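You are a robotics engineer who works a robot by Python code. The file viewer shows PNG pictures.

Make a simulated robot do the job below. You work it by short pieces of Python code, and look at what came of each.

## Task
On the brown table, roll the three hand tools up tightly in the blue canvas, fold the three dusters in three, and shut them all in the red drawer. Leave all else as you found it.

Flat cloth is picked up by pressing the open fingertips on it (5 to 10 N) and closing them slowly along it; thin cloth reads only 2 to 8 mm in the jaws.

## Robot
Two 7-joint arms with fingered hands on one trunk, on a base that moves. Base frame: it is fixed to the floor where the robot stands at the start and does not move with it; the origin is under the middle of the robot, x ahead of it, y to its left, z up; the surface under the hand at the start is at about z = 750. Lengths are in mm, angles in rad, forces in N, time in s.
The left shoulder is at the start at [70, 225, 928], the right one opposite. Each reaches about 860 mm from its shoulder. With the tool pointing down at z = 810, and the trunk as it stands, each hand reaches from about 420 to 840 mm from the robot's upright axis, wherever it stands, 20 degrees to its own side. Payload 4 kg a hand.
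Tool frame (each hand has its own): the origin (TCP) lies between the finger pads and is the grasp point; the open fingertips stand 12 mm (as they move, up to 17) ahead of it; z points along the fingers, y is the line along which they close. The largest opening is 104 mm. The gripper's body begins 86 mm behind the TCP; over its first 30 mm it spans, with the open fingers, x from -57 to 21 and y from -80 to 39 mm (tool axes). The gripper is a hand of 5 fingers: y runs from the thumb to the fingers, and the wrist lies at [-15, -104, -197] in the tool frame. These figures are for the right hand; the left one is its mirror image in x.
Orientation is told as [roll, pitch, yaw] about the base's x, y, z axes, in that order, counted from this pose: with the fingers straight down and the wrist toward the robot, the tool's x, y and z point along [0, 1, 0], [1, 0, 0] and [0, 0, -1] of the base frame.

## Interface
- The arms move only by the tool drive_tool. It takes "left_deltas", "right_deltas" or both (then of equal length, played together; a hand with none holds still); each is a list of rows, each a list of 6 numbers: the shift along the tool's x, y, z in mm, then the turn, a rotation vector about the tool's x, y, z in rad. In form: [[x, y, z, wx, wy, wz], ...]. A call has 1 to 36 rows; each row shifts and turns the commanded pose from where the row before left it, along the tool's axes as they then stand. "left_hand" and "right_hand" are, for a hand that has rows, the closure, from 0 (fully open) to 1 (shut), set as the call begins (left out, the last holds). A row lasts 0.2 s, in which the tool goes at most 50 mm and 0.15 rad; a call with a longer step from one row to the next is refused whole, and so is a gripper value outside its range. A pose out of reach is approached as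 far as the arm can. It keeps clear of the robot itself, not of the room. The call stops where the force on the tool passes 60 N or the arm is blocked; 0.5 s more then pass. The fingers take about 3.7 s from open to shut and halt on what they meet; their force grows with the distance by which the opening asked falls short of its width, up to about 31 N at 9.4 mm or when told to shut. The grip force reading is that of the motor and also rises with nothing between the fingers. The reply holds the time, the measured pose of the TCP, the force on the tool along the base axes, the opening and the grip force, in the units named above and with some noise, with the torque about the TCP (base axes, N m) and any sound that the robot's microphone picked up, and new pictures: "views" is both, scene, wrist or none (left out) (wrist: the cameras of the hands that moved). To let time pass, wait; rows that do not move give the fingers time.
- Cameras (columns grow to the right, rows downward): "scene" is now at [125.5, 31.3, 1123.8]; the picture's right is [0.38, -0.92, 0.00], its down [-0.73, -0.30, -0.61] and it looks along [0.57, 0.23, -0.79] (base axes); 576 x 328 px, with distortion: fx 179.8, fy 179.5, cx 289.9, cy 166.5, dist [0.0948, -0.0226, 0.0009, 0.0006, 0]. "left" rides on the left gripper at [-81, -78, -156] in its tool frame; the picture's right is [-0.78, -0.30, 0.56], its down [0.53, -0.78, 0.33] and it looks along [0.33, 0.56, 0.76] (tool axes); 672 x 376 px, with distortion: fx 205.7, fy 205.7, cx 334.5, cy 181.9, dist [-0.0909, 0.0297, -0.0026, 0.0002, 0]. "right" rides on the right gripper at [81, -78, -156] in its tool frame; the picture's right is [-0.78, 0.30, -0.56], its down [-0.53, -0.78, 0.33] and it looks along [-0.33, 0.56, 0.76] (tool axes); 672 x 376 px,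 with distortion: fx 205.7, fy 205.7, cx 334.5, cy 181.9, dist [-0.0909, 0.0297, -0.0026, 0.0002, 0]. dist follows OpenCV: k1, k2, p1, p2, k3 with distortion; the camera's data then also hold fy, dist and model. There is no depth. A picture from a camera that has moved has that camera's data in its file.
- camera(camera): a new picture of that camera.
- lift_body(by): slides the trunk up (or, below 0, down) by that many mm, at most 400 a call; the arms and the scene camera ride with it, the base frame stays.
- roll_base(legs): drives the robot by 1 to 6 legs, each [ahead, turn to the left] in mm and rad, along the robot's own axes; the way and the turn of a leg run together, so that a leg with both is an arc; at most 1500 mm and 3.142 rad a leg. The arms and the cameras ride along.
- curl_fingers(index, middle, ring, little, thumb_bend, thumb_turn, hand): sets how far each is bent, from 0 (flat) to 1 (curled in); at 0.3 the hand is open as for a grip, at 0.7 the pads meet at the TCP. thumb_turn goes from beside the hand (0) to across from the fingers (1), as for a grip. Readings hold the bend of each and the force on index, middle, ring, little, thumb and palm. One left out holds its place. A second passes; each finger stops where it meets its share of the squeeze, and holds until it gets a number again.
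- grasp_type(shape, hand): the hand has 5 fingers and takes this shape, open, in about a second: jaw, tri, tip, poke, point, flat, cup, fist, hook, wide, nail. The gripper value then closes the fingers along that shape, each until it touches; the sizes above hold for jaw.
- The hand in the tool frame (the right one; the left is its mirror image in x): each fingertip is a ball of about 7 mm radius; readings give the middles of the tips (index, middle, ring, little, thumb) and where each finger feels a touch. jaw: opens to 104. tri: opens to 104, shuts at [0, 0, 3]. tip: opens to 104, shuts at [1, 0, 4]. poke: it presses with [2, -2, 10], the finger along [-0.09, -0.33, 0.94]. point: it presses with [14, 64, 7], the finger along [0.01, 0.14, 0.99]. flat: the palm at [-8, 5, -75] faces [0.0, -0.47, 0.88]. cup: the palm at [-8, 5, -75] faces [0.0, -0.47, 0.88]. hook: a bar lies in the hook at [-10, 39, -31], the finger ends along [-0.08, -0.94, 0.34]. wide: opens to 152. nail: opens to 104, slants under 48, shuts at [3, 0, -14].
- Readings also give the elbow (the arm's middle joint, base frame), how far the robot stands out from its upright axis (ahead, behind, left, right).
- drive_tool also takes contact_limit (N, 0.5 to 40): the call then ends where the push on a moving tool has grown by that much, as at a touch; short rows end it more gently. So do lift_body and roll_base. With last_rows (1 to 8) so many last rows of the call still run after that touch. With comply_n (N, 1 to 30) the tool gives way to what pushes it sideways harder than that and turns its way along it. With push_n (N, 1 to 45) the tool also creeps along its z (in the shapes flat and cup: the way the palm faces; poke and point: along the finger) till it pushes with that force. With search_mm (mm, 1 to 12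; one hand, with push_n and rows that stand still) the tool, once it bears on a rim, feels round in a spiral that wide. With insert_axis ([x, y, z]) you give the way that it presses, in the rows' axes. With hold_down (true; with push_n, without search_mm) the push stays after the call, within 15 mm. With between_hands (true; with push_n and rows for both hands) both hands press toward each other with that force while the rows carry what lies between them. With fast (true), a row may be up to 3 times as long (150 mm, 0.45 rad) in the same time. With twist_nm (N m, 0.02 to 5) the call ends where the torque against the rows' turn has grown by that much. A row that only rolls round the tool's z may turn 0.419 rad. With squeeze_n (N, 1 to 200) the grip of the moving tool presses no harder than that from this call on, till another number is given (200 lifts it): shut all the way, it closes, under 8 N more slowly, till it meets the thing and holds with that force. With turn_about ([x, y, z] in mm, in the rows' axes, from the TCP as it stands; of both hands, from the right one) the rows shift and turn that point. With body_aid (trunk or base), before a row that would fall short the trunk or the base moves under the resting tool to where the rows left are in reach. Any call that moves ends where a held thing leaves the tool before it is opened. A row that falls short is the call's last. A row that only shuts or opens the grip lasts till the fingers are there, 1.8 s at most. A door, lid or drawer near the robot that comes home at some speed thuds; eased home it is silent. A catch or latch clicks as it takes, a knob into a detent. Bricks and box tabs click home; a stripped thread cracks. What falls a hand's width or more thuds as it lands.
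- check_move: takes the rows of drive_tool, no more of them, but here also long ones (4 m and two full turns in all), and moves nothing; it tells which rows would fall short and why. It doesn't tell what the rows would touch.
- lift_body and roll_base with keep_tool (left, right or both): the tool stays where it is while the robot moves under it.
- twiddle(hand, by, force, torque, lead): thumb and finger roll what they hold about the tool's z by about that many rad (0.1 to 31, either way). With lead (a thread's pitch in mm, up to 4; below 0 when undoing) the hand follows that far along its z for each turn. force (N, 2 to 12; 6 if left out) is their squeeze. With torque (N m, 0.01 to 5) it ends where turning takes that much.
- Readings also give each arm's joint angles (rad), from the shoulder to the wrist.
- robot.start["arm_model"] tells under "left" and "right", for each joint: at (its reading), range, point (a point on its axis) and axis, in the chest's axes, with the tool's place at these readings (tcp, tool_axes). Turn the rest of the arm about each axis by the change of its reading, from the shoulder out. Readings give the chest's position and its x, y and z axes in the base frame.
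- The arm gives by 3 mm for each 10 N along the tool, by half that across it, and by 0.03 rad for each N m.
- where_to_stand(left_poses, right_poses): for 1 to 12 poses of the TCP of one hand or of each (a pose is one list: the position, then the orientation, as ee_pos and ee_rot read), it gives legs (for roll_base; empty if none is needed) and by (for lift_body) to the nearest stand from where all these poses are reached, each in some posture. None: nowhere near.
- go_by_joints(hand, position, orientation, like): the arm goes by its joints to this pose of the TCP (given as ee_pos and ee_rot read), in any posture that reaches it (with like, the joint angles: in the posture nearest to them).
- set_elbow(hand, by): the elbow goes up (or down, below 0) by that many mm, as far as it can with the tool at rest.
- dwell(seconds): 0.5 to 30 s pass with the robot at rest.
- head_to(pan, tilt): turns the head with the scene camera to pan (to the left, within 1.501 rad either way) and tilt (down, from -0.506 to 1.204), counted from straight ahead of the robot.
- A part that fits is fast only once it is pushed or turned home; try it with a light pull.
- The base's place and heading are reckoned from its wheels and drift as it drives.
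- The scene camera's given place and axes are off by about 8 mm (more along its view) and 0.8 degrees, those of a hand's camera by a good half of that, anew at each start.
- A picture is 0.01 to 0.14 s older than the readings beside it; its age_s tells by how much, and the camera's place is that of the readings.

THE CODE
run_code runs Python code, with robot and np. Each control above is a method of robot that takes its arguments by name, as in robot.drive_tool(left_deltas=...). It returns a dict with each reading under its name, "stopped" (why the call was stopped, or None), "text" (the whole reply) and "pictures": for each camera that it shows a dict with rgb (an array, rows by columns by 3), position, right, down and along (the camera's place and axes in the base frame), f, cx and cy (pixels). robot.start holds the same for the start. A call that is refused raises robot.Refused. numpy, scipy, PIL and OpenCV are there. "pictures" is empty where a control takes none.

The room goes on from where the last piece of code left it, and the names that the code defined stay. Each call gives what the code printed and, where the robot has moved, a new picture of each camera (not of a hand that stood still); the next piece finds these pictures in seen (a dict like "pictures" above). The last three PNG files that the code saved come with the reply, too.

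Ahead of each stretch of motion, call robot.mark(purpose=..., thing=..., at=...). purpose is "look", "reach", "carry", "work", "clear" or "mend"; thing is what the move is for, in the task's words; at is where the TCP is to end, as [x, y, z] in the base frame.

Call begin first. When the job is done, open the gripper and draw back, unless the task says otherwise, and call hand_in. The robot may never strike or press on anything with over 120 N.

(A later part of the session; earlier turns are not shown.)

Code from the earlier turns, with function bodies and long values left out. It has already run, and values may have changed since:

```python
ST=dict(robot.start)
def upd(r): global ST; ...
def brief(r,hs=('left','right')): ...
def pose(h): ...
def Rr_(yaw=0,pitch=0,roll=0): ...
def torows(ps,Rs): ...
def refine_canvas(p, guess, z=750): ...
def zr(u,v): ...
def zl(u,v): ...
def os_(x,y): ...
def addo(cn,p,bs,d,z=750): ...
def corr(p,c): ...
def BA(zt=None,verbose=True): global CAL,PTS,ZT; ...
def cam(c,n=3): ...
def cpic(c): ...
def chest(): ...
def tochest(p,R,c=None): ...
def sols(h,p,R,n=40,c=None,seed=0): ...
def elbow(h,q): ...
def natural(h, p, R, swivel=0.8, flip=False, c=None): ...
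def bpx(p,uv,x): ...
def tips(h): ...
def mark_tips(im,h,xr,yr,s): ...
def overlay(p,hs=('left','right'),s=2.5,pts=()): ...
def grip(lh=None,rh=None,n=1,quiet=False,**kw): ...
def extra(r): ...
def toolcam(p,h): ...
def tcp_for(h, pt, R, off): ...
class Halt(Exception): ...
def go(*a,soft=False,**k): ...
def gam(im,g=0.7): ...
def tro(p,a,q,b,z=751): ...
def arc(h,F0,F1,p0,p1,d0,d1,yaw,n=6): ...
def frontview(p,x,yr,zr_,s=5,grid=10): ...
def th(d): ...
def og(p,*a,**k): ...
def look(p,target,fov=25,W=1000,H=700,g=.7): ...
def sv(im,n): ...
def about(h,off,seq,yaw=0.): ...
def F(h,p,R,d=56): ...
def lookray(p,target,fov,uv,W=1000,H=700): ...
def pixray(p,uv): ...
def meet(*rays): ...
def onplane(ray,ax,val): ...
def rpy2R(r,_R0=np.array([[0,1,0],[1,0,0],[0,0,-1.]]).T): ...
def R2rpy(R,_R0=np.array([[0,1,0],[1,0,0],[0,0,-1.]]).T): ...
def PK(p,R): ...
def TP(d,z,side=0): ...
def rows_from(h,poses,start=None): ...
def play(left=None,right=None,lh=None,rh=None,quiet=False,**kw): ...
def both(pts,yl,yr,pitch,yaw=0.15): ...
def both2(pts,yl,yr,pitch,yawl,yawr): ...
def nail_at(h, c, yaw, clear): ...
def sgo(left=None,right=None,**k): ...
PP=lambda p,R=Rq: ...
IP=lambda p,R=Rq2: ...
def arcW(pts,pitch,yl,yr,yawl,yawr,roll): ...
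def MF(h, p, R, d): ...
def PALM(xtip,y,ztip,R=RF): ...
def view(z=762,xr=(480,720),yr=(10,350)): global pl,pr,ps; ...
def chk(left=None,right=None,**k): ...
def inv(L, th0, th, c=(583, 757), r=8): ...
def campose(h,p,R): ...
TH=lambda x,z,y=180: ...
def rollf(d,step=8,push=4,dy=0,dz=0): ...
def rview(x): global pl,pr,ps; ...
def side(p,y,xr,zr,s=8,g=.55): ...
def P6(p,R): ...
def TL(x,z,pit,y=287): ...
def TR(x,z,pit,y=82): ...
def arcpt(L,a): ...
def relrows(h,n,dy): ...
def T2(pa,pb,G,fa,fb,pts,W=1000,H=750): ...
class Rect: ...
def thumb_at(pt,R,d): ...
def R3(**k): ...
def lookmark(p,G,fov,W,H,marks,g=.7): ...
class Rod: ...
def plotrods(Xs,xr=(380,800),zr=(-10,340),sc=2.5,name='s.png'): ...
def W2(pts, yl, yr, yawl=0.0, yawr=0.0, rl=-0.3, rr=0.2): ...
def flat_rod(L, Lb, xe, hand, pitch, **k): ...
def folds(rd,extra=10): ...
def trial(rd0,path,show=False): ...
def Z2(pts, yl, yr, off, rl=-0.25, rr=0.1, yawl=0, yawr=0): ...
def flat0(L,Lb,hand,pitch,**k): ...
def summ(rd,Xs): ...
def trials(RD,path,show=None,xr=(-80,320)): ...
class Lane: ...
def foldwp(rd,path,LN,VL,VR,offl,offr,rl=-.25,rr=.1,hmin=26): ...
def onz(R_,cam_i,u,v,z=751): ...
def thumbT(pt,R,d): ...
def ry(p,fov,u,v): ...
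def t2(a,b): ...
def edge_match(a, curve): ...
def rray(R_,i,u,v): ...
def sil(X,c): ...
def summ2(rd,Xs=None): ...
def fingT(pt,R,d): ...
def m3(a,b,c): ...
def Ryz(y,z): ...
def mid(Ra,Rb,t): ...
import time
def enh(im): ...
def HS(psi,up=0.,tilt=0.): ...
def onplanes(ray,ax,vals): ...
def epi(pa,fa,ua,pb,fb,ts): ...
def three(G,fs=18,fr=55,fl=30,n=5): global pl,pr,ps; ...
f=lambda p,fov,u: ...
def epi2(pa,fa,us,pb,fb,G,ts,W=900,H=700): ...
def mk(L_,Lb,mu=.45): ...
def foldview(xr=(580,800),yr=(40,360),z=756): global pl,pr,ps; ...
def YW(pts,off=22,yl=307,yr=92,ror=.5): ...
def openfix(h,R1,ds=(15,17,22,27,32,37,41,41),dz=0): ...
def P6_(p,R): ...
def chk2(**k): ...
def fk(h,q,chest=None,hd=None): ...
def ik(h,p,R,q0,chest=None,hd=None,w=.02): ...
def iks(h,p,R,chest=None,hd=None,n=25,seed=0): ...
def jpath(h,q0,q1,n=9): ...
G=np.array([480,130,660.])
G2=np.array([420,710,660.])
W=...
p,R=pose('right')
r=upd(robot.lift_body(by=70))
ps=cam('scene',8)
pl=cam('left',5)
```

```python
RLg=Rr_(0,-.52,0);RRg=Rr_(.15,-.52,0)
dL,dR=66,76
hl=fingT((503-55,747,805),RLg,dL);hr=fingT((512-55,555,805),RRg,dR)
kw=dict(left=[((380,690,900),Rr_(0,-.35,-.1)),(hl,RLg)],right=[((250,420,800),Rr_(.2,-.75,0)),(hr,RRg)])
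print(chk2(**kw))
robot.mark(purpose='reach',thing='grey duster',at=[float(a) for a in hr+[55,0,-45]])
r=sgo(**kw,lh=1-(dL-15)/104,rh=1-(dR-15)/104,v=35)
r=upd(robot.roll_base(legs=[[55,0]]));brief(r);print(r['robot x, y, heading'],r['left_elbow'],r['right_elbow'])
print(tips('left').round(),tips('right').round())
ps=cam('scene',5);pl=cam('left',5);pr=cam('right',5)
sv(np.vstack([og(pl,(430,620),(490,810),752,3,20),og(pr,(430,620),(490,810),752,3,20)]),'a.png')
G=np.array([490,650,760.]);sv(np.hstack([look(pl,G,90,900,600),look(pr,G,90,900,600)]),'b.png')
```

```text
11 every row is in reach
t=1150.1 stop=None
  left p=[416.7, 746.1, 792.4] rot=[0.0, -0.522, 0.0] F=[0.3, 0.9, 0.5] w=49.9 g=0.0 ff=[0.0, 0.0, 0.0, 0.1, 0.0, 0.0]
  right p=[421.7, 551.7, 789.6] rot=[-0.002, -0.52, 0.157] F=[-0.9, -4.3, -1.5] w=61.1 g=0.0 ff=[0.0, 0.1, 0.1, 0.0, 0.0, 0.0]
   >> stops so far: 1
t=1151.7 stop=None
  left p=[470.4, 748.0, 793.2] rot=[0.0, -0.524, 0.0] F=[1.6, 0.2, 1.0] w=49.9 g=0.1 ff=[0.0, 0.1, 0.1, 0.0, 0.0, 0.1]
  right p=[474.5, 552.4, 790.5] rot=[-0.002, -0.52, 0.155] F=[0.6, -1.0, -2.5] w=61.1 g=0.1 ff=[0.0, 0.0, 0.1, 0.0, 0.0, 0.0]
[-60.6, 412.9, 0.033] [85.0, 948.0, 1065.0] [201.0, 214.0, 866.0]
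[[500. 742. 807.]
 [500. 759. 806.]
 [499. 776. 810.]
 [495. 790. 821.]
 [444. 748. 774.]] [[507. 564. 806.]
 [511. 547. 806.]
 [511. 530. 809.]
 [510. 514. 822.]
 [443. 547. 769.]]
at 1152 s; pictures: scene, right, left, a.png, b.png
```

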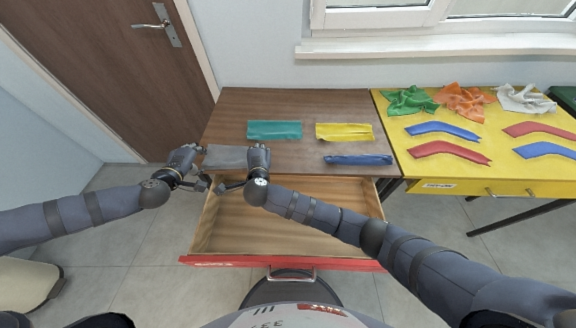

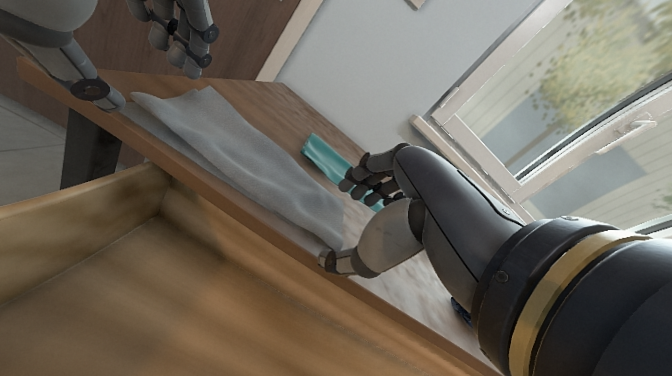

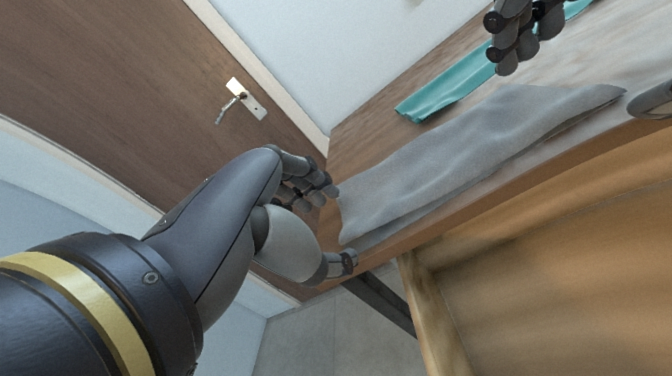

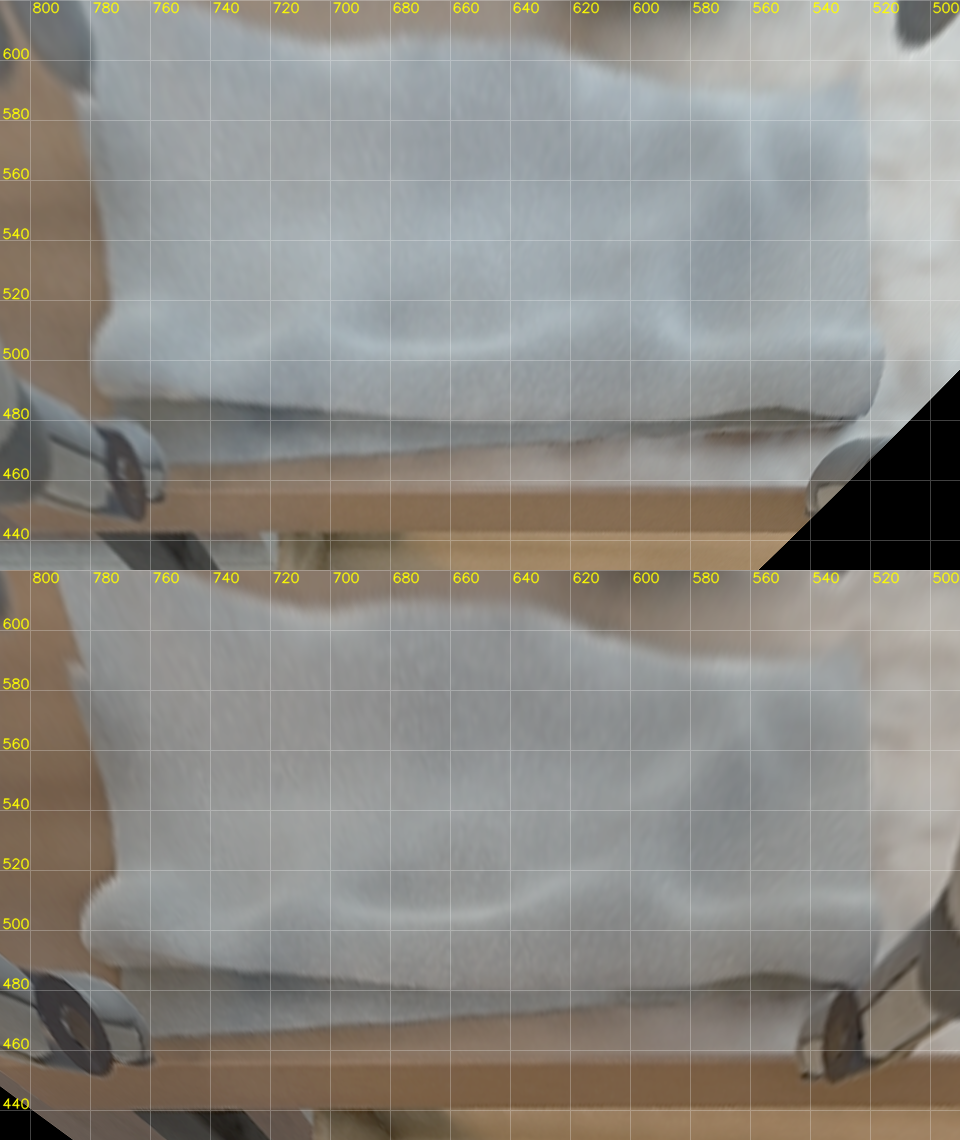

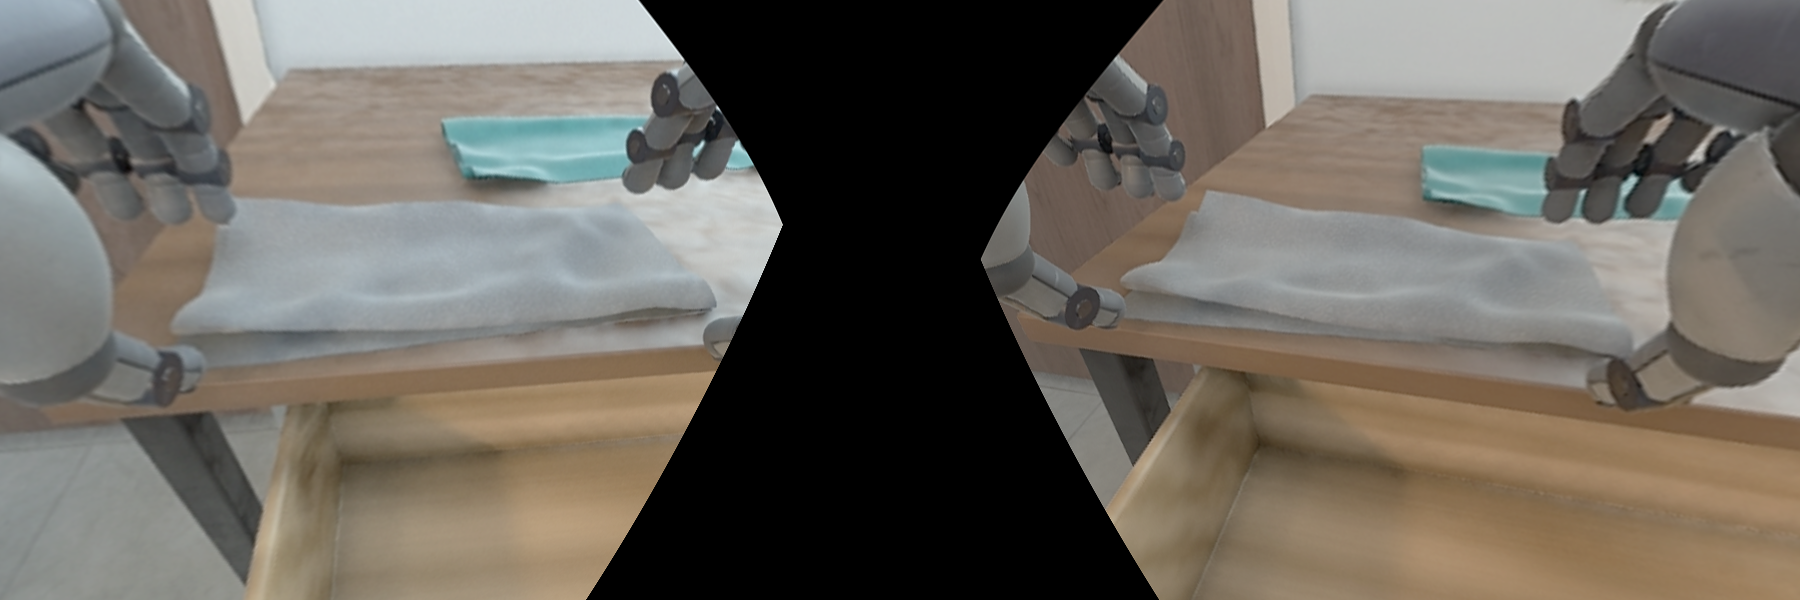

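```python
dL,dR=65,76.2
r=sgo(left=[(fingT((504.5,747,775),RLg,dL),RLg),(fingT((504.5,747,760),RLg,dL),RLg)],right=[(fingT((510,557,775),RRg,dR),RRg),(fingT((510,557,760),RRg,dR),RRg)],v=10,hold=2)
print(tips('left').round(1),tips('right').round(1))
pl=cam('left',5);pr=cam('right',5)
sv(np.hstack([look(pl,G,90,900,600),look(pr,G,90,900,600)]),'b.png')
```

```text
t=1153.5 stop=None
  left p=[475.0, 747.0, 747.3] rot=[0.0, -0.524, 0.0] F=[-0.1, -0.3, 2.9] w=50.2 g=0.1 ff=[0.0, 0.0, 0.0, 0.0, 0.0, 0.1]
  right p=[476.0, 551.7, 744.1] rot=[-0.002, -0.52, 0.157] F=[-0.4, -1.8, 0.4] w=61.4 g=0.1 ff=[0.1, 0.0, 0.0, 0.1, 0.0, 0.0]
   >> left_mean force: [0.15, -0.17, 2.28]
   >> right_mean force: [-0.46, -1.62, 0.23]
   >> stops so far: 1
[[504.9 741.4 760.9]
 [504.9 758.6 760.1]
 [503.9 774.6 764. ]
 [500.1 789.2 775.3]
 [448.6 747.3 728.6]] [[508.4 563.2 759.4]
 [512.3 546.5 759.5]
 [512.3 529.7 762.6]
 [511.2 513.8 775.7]
 [444.4 546.1 722.6]]
at 1154 s; pictures: scene, right, left, b.png
```

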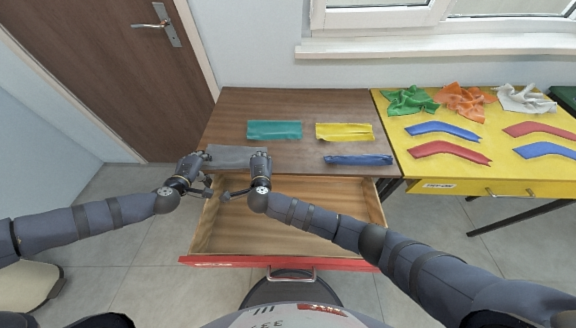

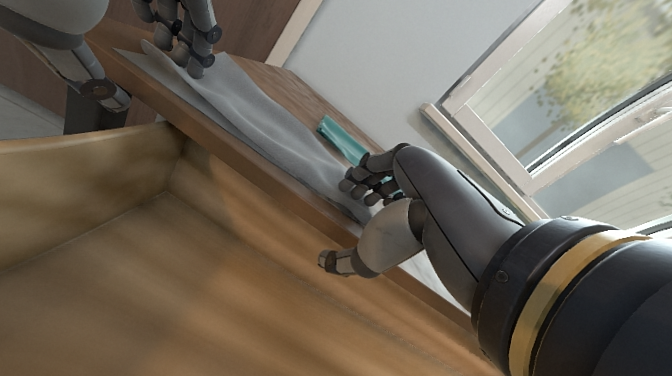

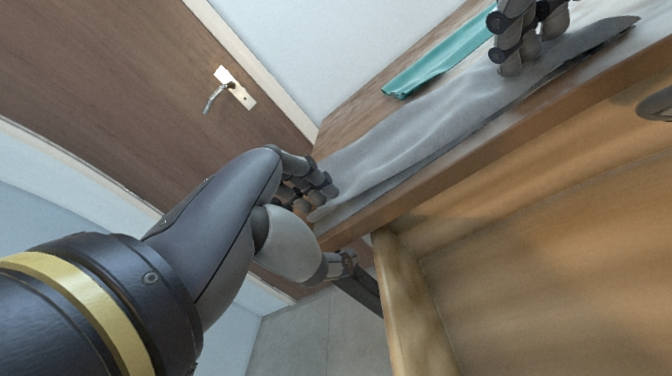

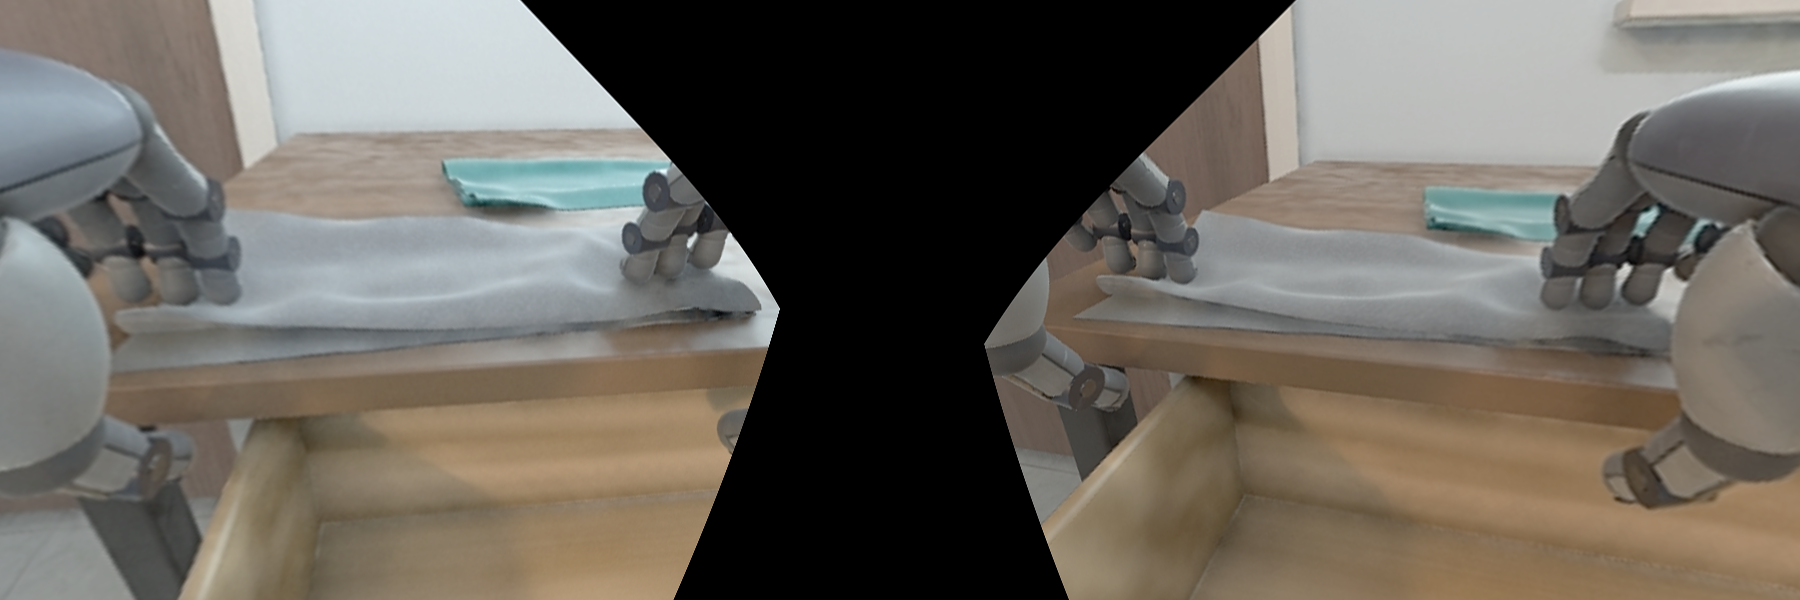

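```python
r=go(left=[(pose('left')[0]+[0,0,-2.6],RLg)],right=[(pose('right')[0]+[0,0,-1.8],RRg)],v=3,hold=2)
print(tips('left').round(1),tips('right').round(1))
pl=cam('left',5);pr=cam('right',5)
sv(np.hstack([look(pl,G,90,900,600),look(pr,G,90,900,600)]),'b.png')
```

```text
t=1154.6 stop=None
  left p=[474.6, 746.6, 746.8] rot=[0.002, -0.524, -0.002] F=[-1.3, -0.2, 5.7] w=51.1 g=0.0 ff=[0.1, 0.1, 0.1, 0.0, 0.0, 0.0]
  right p=[475.0, 551.7, 743.5] rot=[-0.002, -0.525, 0.148] F=[-0.2, -1.1, 2.5] w=61.7 g=0.1 ff=[0.1, 0.1, 0.0, 0.1, 0.0, 0.0]
   >> left_mean force: [-0.98, -0.3, 5.73]
   >> right_mean force: [-0.2, -1.07, 1.85]
   >> stops so far: 1
[[504.5 740.9 760.4]
 [504.5 758.1 759.6]
 [503.5 774.1 763.6]
 [499.7 788.7 774.9]
 [448.2 747.  728.1]] [[508.1 562.5 759.2]
 [511.2 546.2 759.1]
 [511.  529.4 762.2]
 [509.7 513.4 775.2]
 [443.5 546.2 721.2]]
at 1155 s; pictures: scene, b.png
```

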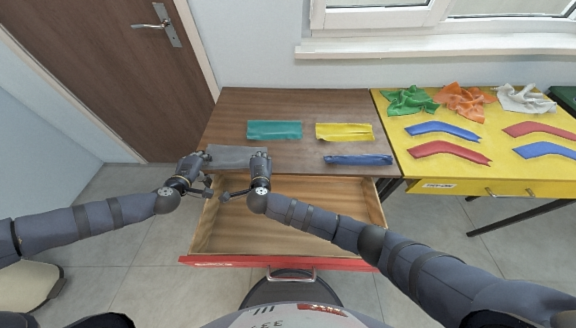

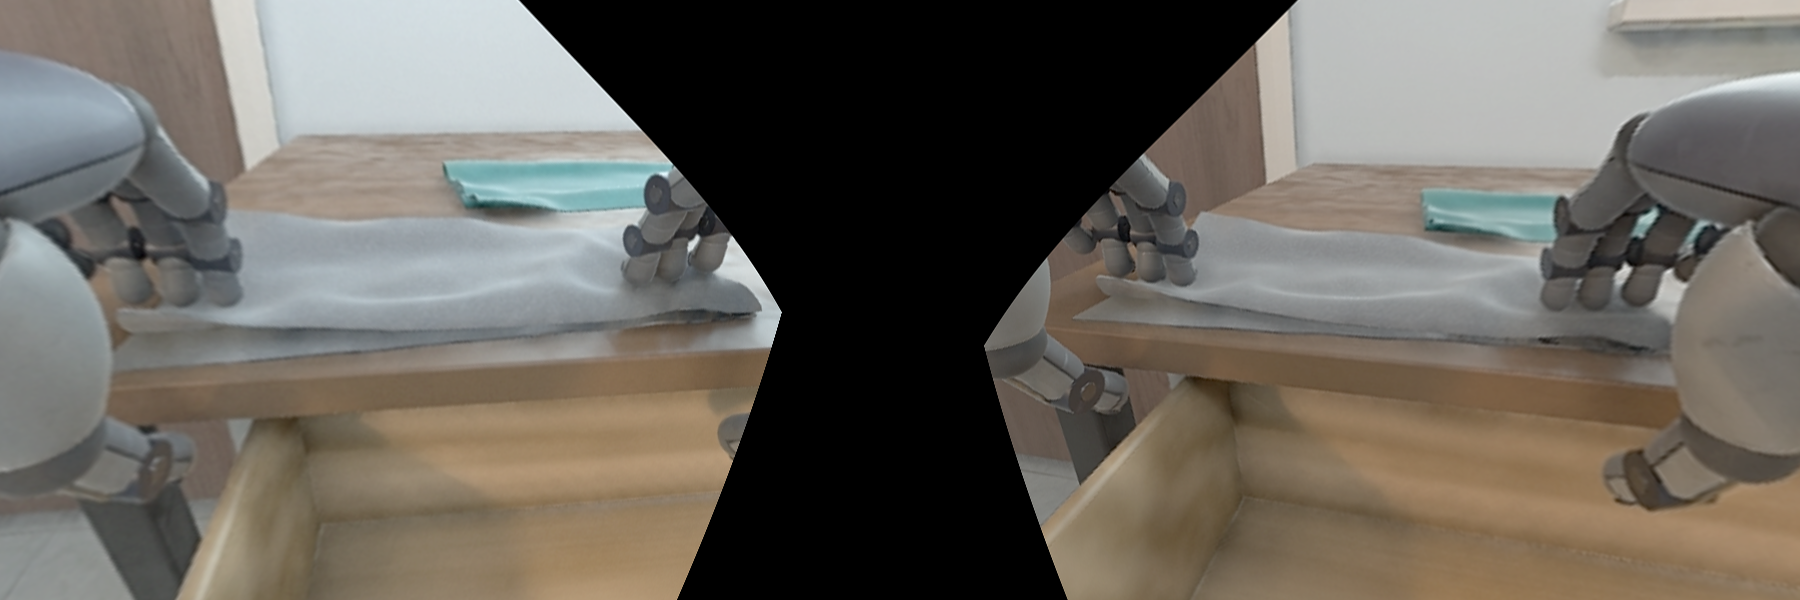

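```python
robot.mark(purpose='work',thing='grey duster',at=[453,747,757])
def fpos(h): return tips(h)[:2].mean(0)
def fT(h,f,R,d):   # TCP for the index/middle tip mean at f
    return np.array(f,float)-R@np.array([2.5 if h=='left' else -2.5,d/2,4])
def dist(h): t=np.array(ST[h+'_fingertips']);return t[:2,1].mean()-t[4,1]
fl,fr=fpos('left'),fpos('right');dL,dR=dist('left'),dist('right');print(fl,fr,dL,dR,fT('left',fl,RLg,dL)-pose('left')[0],fT('right',fr,RRg,dR)-pose('right')[0])
el=fT('left',fl,RLg,dL)-pose('left')[0];er=fT('right',fr,RRg,dR)-pose('right')[0]
RLg2=Rr_(0,-.68,0);RRg2=Rr_(.15,-.68,0)
r=sgo(left=[(fT('left',fl+[-25,0,.3],RLg2,dL)-el,RLg2)],right=[(fT('right',fr+[-28,0,-.3],RRg2,dR)-er,RRg2)],v=5,wv=.04,hold=1)
print(tips('left').round(1),tips('right').round(1))
pl=cam('left',5);pr=cam('right',5)
sv(np.hstack([look(pl,G,90,900,600),look(pr,G,90,900,600)]),'b.png')
```

```text
[504.51848556 749.54726296 759.99281481] [509.67033779 554.33359367 759.14374833] 64.7 76.65 [-0.14298545  0.44726296  0.59001907] [-0.55416581 -0.16167825  0.07209377]
t=1156.6 stop=None
  left p=[453.5, 746.7, 742.3] rot=[-0.002, -0.674, -0.002] F=[2.8, 0.2, 4.6] w=51.1 g=0.0 ff=[0.1, 0.1, 0.1, 0.0, 0.0, 0.1]
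  right p=[450.8, 552.1, 738.0] rot=[0.005, -0.677, 0.14] F=[0.7, -1.0, 3.7] w=61.7 g=0.1 ff=[0.0, 0.1, 0.0, 0.1, 0.0, 0.0]
   >> stops so far: 1
[[481.8 740.5 760.2]
 [481.2 758.2 759.4]
 [479.7 774.2 763.1]
 [474.2 788.9 773.7]
 [430.2 747.  719.9]] [[481.2 562.3 758.8]
 [484.3 545.9 758.6]
 [483.6 529.  761.2]
 [480.3 512.8 773.5]
 [423.  547.4 711.1]]
at 1157 s; pictures: scene, right, left, b.png
```

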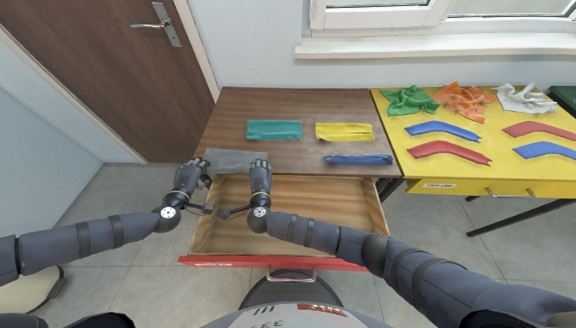

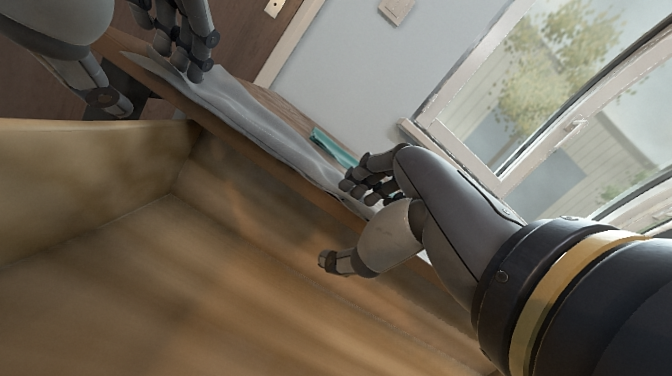

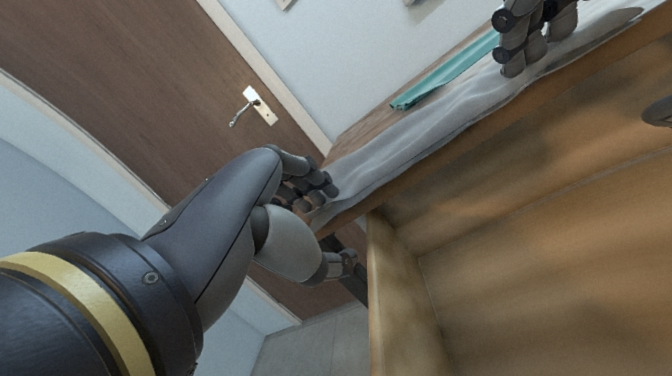

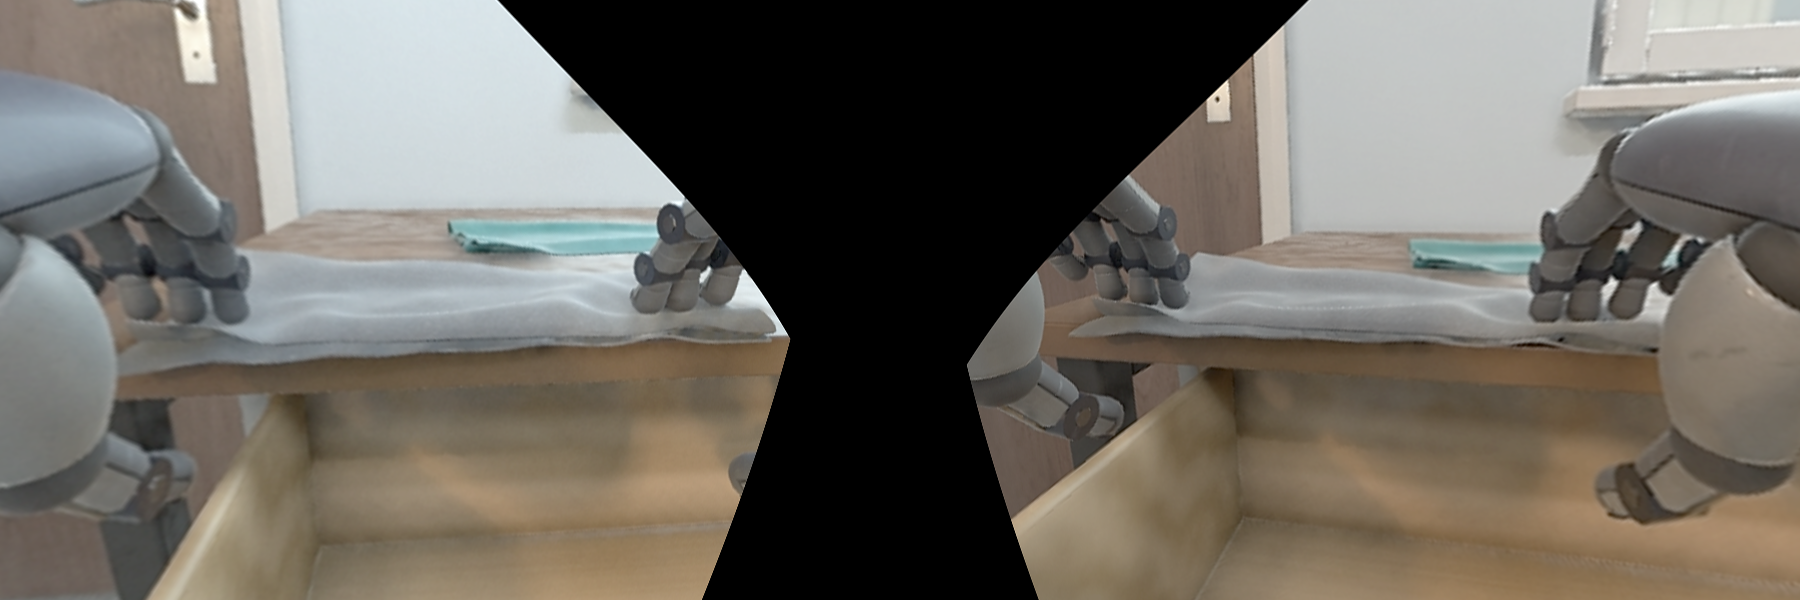

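```python
ps=cam('scene',10)
sv(np.hstack([enh(og(ps,(420,620),(490,810),755,3,20)),enh(og(pr,(420,620),(490,810),751,3,20))]),'a.png')
print(onplane(lookray(pr,G,90,(170,338),900,600),1,770))
```

```text
[445.4 770.  748.1]
at 1157 s; pictures: a.png
```

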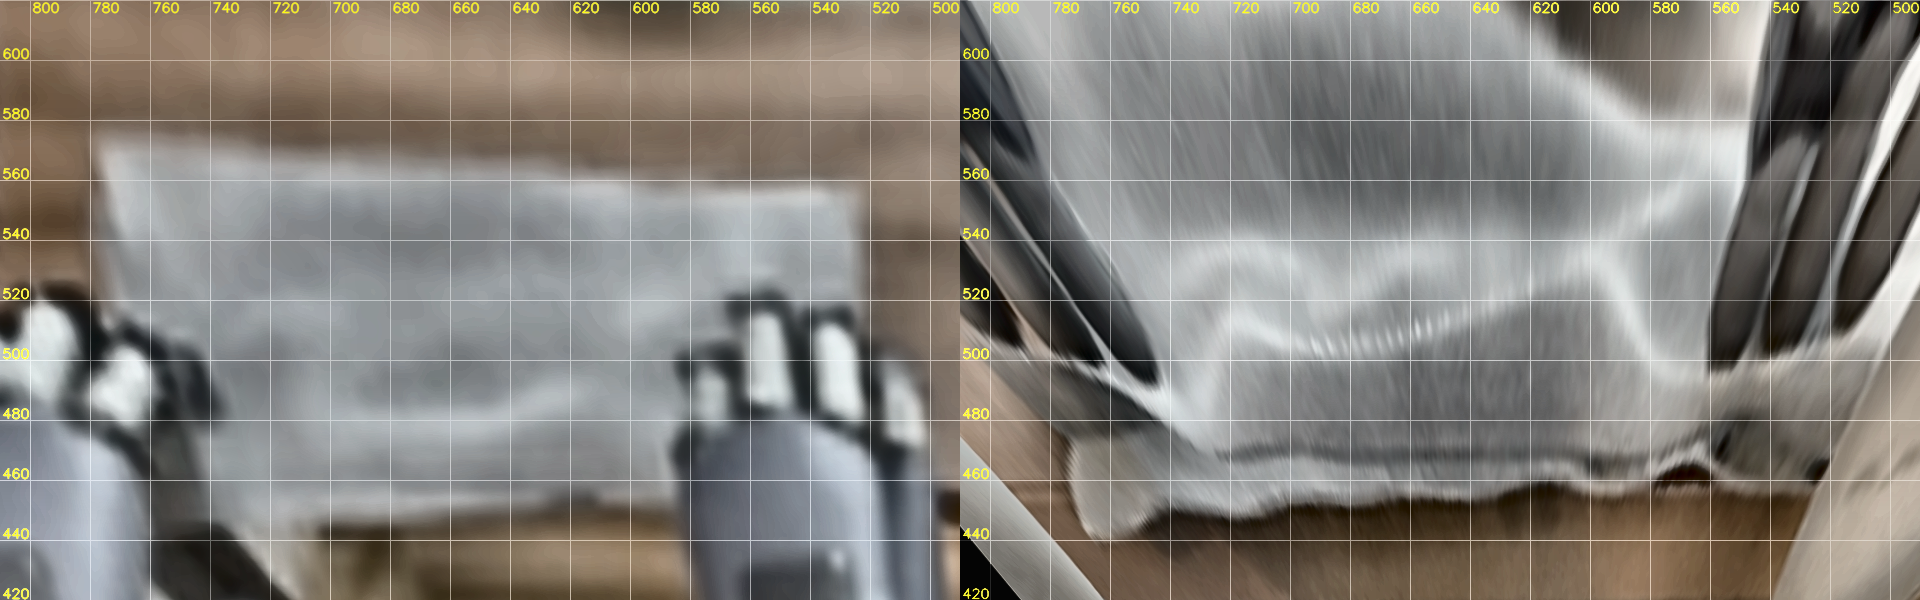

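```python
def edge_rows(h,R,n,xt=448.5,rate=5.6,dz=0.,dy=0.):
    f=fpos(h);d0=dist(h);err=fT(h,f,R,d0)-pose(h)[0];c=R[0,1];out=[]
    for i in range(1,n+1):
        dq=max(14.,d0-rate*i);fx=min(f[0],xt+c*dq)
        out.append((fT(h,(fx,f[1]+dy*i/n,f[2]+dz),R,dq)-err,R))
    return out
r=play(left=edge_rows('left',RLg2,14),right=edge_rows('right',RRg2,14),lh=1,rh=1,squeeze_n=18)
print(tips('left').round(1),tips('right').round(1))
pl=cam('left',5);pr=cam('right',5)
G=np.array([455,650,755.]);sv(np.hstack([look(pl,G,90,900,600),look(pr,G,90,900,600)]),'b.png')
```

```text
t=1160.0 stop=None
  left p=[449.3, 747.4, 757.2] rot=[-0.002, -0.677, 0.009] F=[1.4, 0.2, 4.3] w=8.4 g=18.1 ff=[0.1, 0.0, 0.0, 0.0, 0.0, 0.0]
  right p=[451.1, 556.4, 758.4] rot=[0.007, -0.681, 0.15] F=[-3.3, -2.7, 2.6] w=9.0 g=17.5 ff=[0.0, 0.0, 0.0, 0.0, 0.0, 0.1]
   >> left_mean force: [0.59, 0.45, 4.03]
   >> right_mean force: [-2.61, -3.01, 3.01]
   >> stops so far: 1
[[461.8 740.8 759.6]
 [476.8 758.6 774.1]
 [453.8 775.2 761. ]
 [445.5 790.1 769.3]
 [447.3 747.7 750.4]] [[456.3 564.  758. ]
 [482.7 550.3 777.2]
 [461.3 529.5 763.5]
 [458.1 512.9 772.9]
 [447.  556.7 749.8]]
at 1161 s; pictures: scene, right, left, b.png
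```

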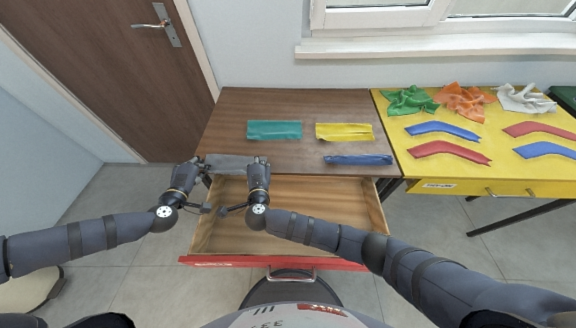

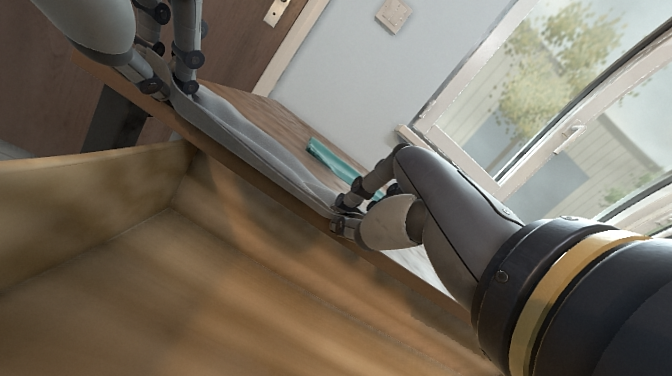

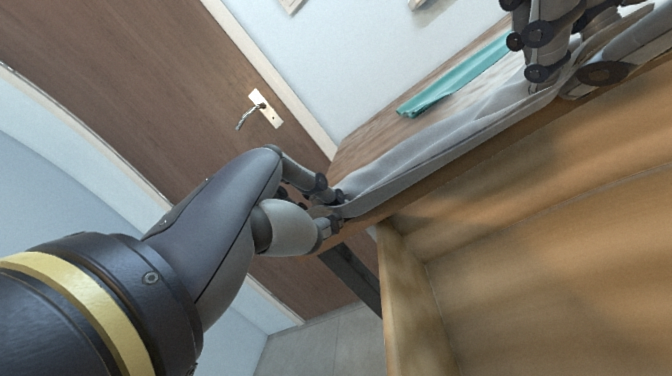

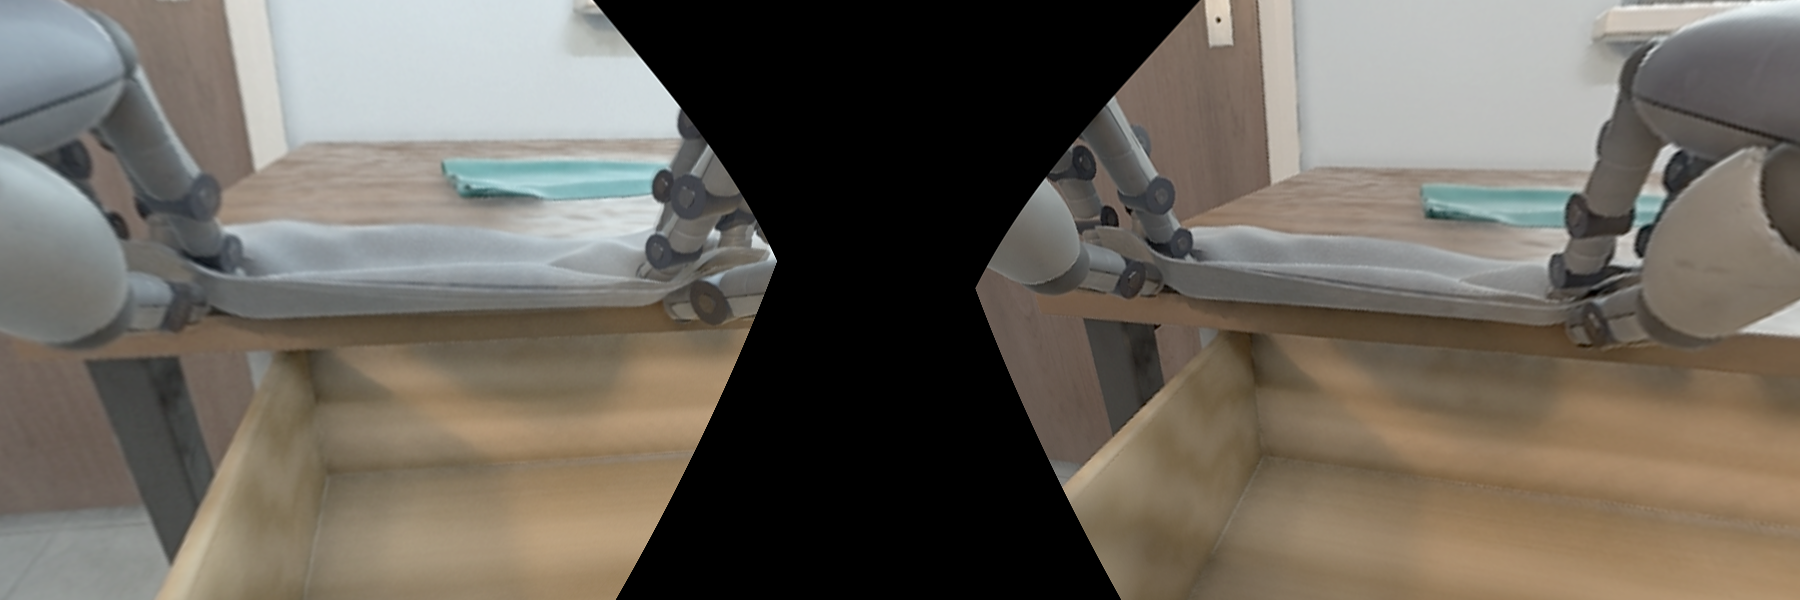

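```python
robot.mark(purpose='carry',thing='grey duster',at=[395,645,640])
pL,_=pose('left');pR,_=pose('right')
r=sgo(left=[(pL+[-5,0,18],Rr_(0,-.62,0))],right=[(pR+[-6,0,17],Rr_(.15,-.62,0))],lh=1,rh=1,v=6,hold=3,soft=True,squeeze_n=20)
print(tips('left').round(1),tips('right').round(1))
pl=cam('left',5);pr=cam('right',5)
G=np.array([450,650,765.]);sv(np.hstack([look(pl,G,90,900,600),look(pr,G,90,900,600)]),'b.png')
sv(np.hstack([look(pl,pose('left')[0],35,700,600),look(pr,pose('right')[0],35,700,600)]),'a.png')
```

```text
t=1162.8 stop=None
  left p=[445.0, 745.8, 773.2] rot=[-0.002, -0.62, 0.0] F=[1.9, -2.5, 1.0] w=5.3 g=19.9 ff=[0.0, 0.0, 0.1, 0.0, 0.1, 0.0]
  right p=[445.3, 556.6, 773.4] rot=[-0.005, -0.62, 0.15] F=[-1.3, 2.0, -0.1] w=3.7 g=20.5 ff=[0.0, 0.1, 0.0, 0.0, 0.0, 0.0]
   >> left_mean force: [1.99, -2.39, 1.04]
   >> right_mean force: [-1.36, 1.75, -0.06]
   >> stops so far: 1
[[455.6 732.5 772.5]
 [468.4 755.6 785.1]
 [454.  772.3 779.7]
 [448.5 789.2 791.4]
 [448.4 748.9 775.5]] [[454.4 564.8 772.5]
 [469.7 549.7 787.4]
 [455.8 531.  778.6]
 [455.  516.5 791.4]
 [444.6 556.3 769.7]]
at 1163 s; pictures: scene, right, left, b.png, a.png
```

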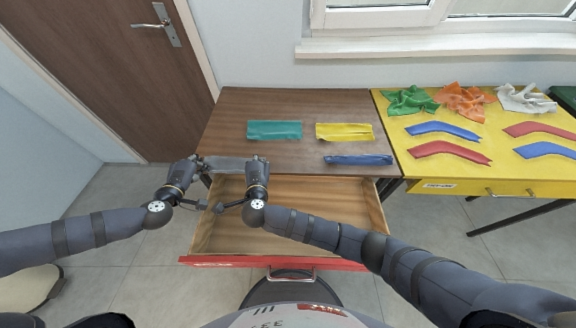

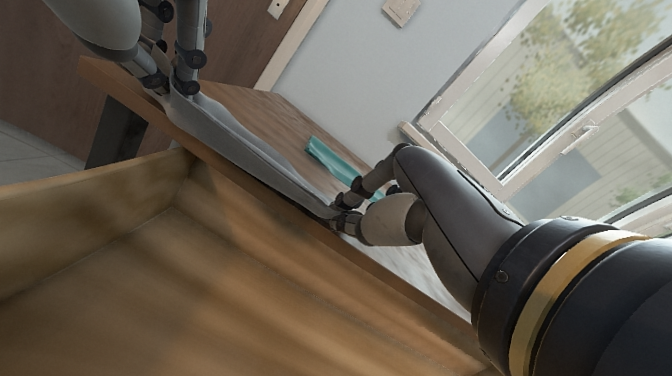

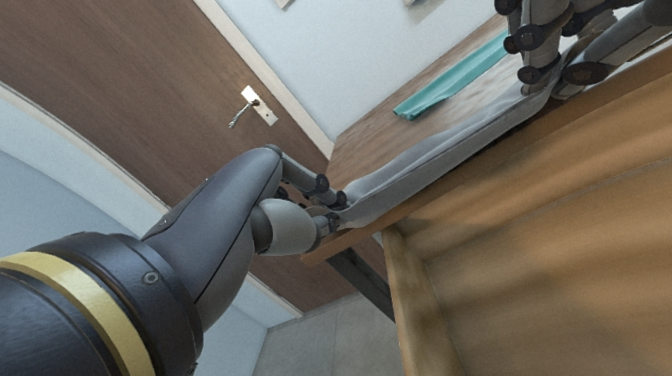

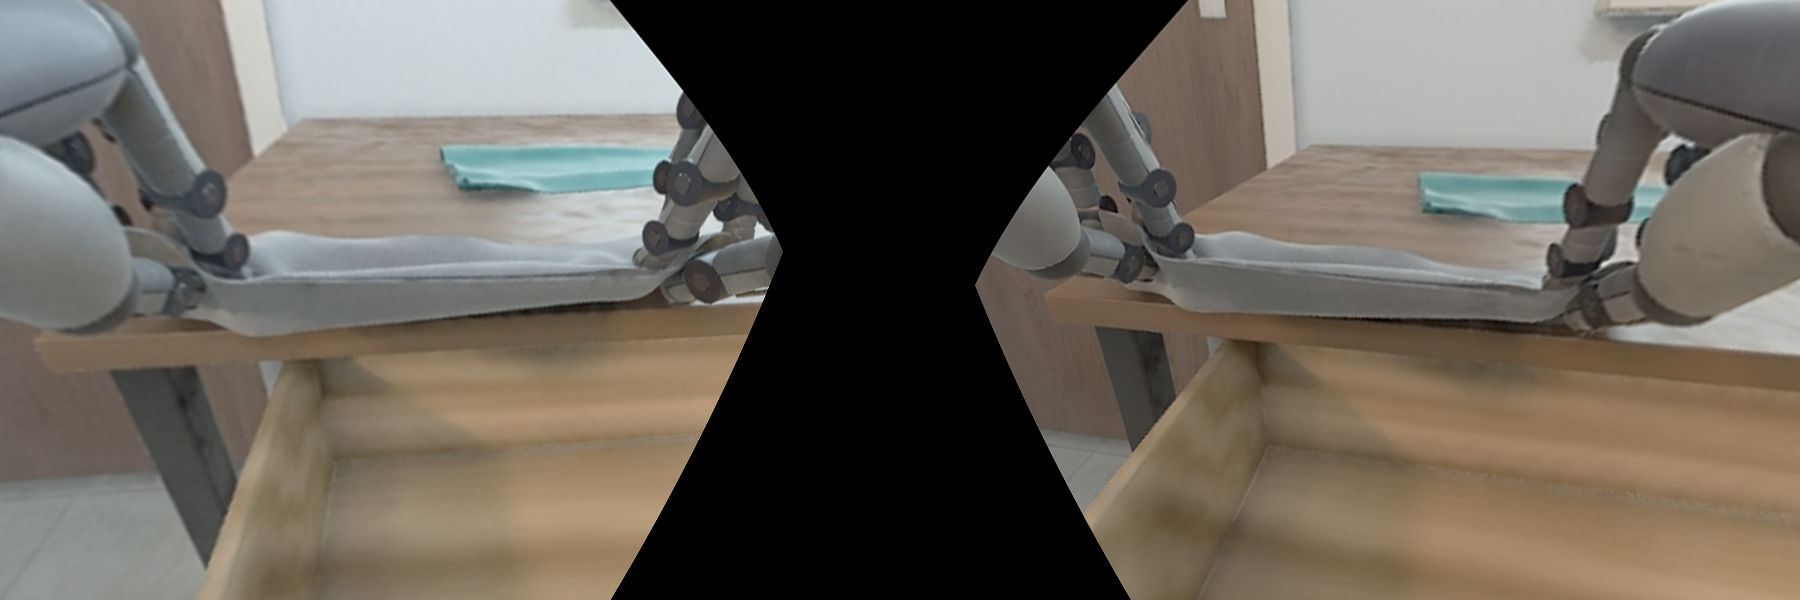

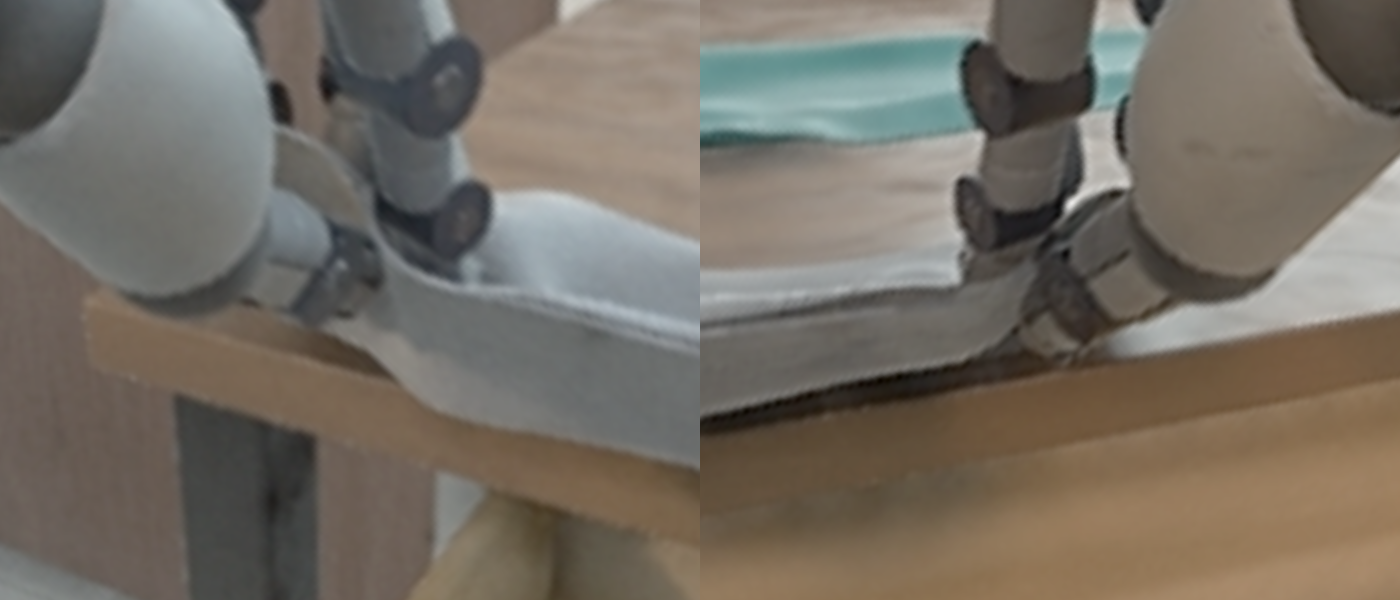

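```python
RLc=Rr_(0,-.55,0);RRc=Rr_(.15,-.55,0)
yl,yr=648,463
kw=dict(left=[((436,742,815),RLc),((415,715,842),RLc),((405,yl,830),RLc),((412,yl,765),RLc)],right=[((436,557,815),RRc),((415,530,842),RRc),((405,yr,830),RRc),((412,yr,765),RRc)])
r=sgo(**kw,v=16,soft=True,hold=2)
print(ST['left_elbow'],ST['right_elbow'])
time.sleep(1)
ps=cam('scene',5);pl=cam('left',5);pr=cam('right',5)
G=np.array([420,555,720.]);sv(np.hstack([look(pl,G,95,900,700),look(pr,G,95,900,700)]),'b.png')
```

```text
t=1167.5 stop=None
  left p=[411.3, 648.1, 765.8] rot=[0.007, -0.548, -0.007] F=[1.0, -3.1, 1.0] w=5.0 g=20.0 ff=[0.1, 0.0, 0.0, 0.1, 0.0, 0.0]
  right p=[412.1, 462.3, 765.4] rot=[0.002, -0.553, 0.157] F=[-0.3, 1.6, -0.7] w=3.7 g=19.8 ff=[0.1, 0.1, 0.0, 0.0, 0.0, 0.0]
   >> left_mean force: [1.05, -2.89, 0.9]
   >> right_mean force: [-0.36, 1.24, -0.77]
   >> stops so far: 1
[104.0, 922.0, 1007.0] [147.0, 118.0, 844.0]
at 1167 s; pictures: scene, right, left, b.png
```

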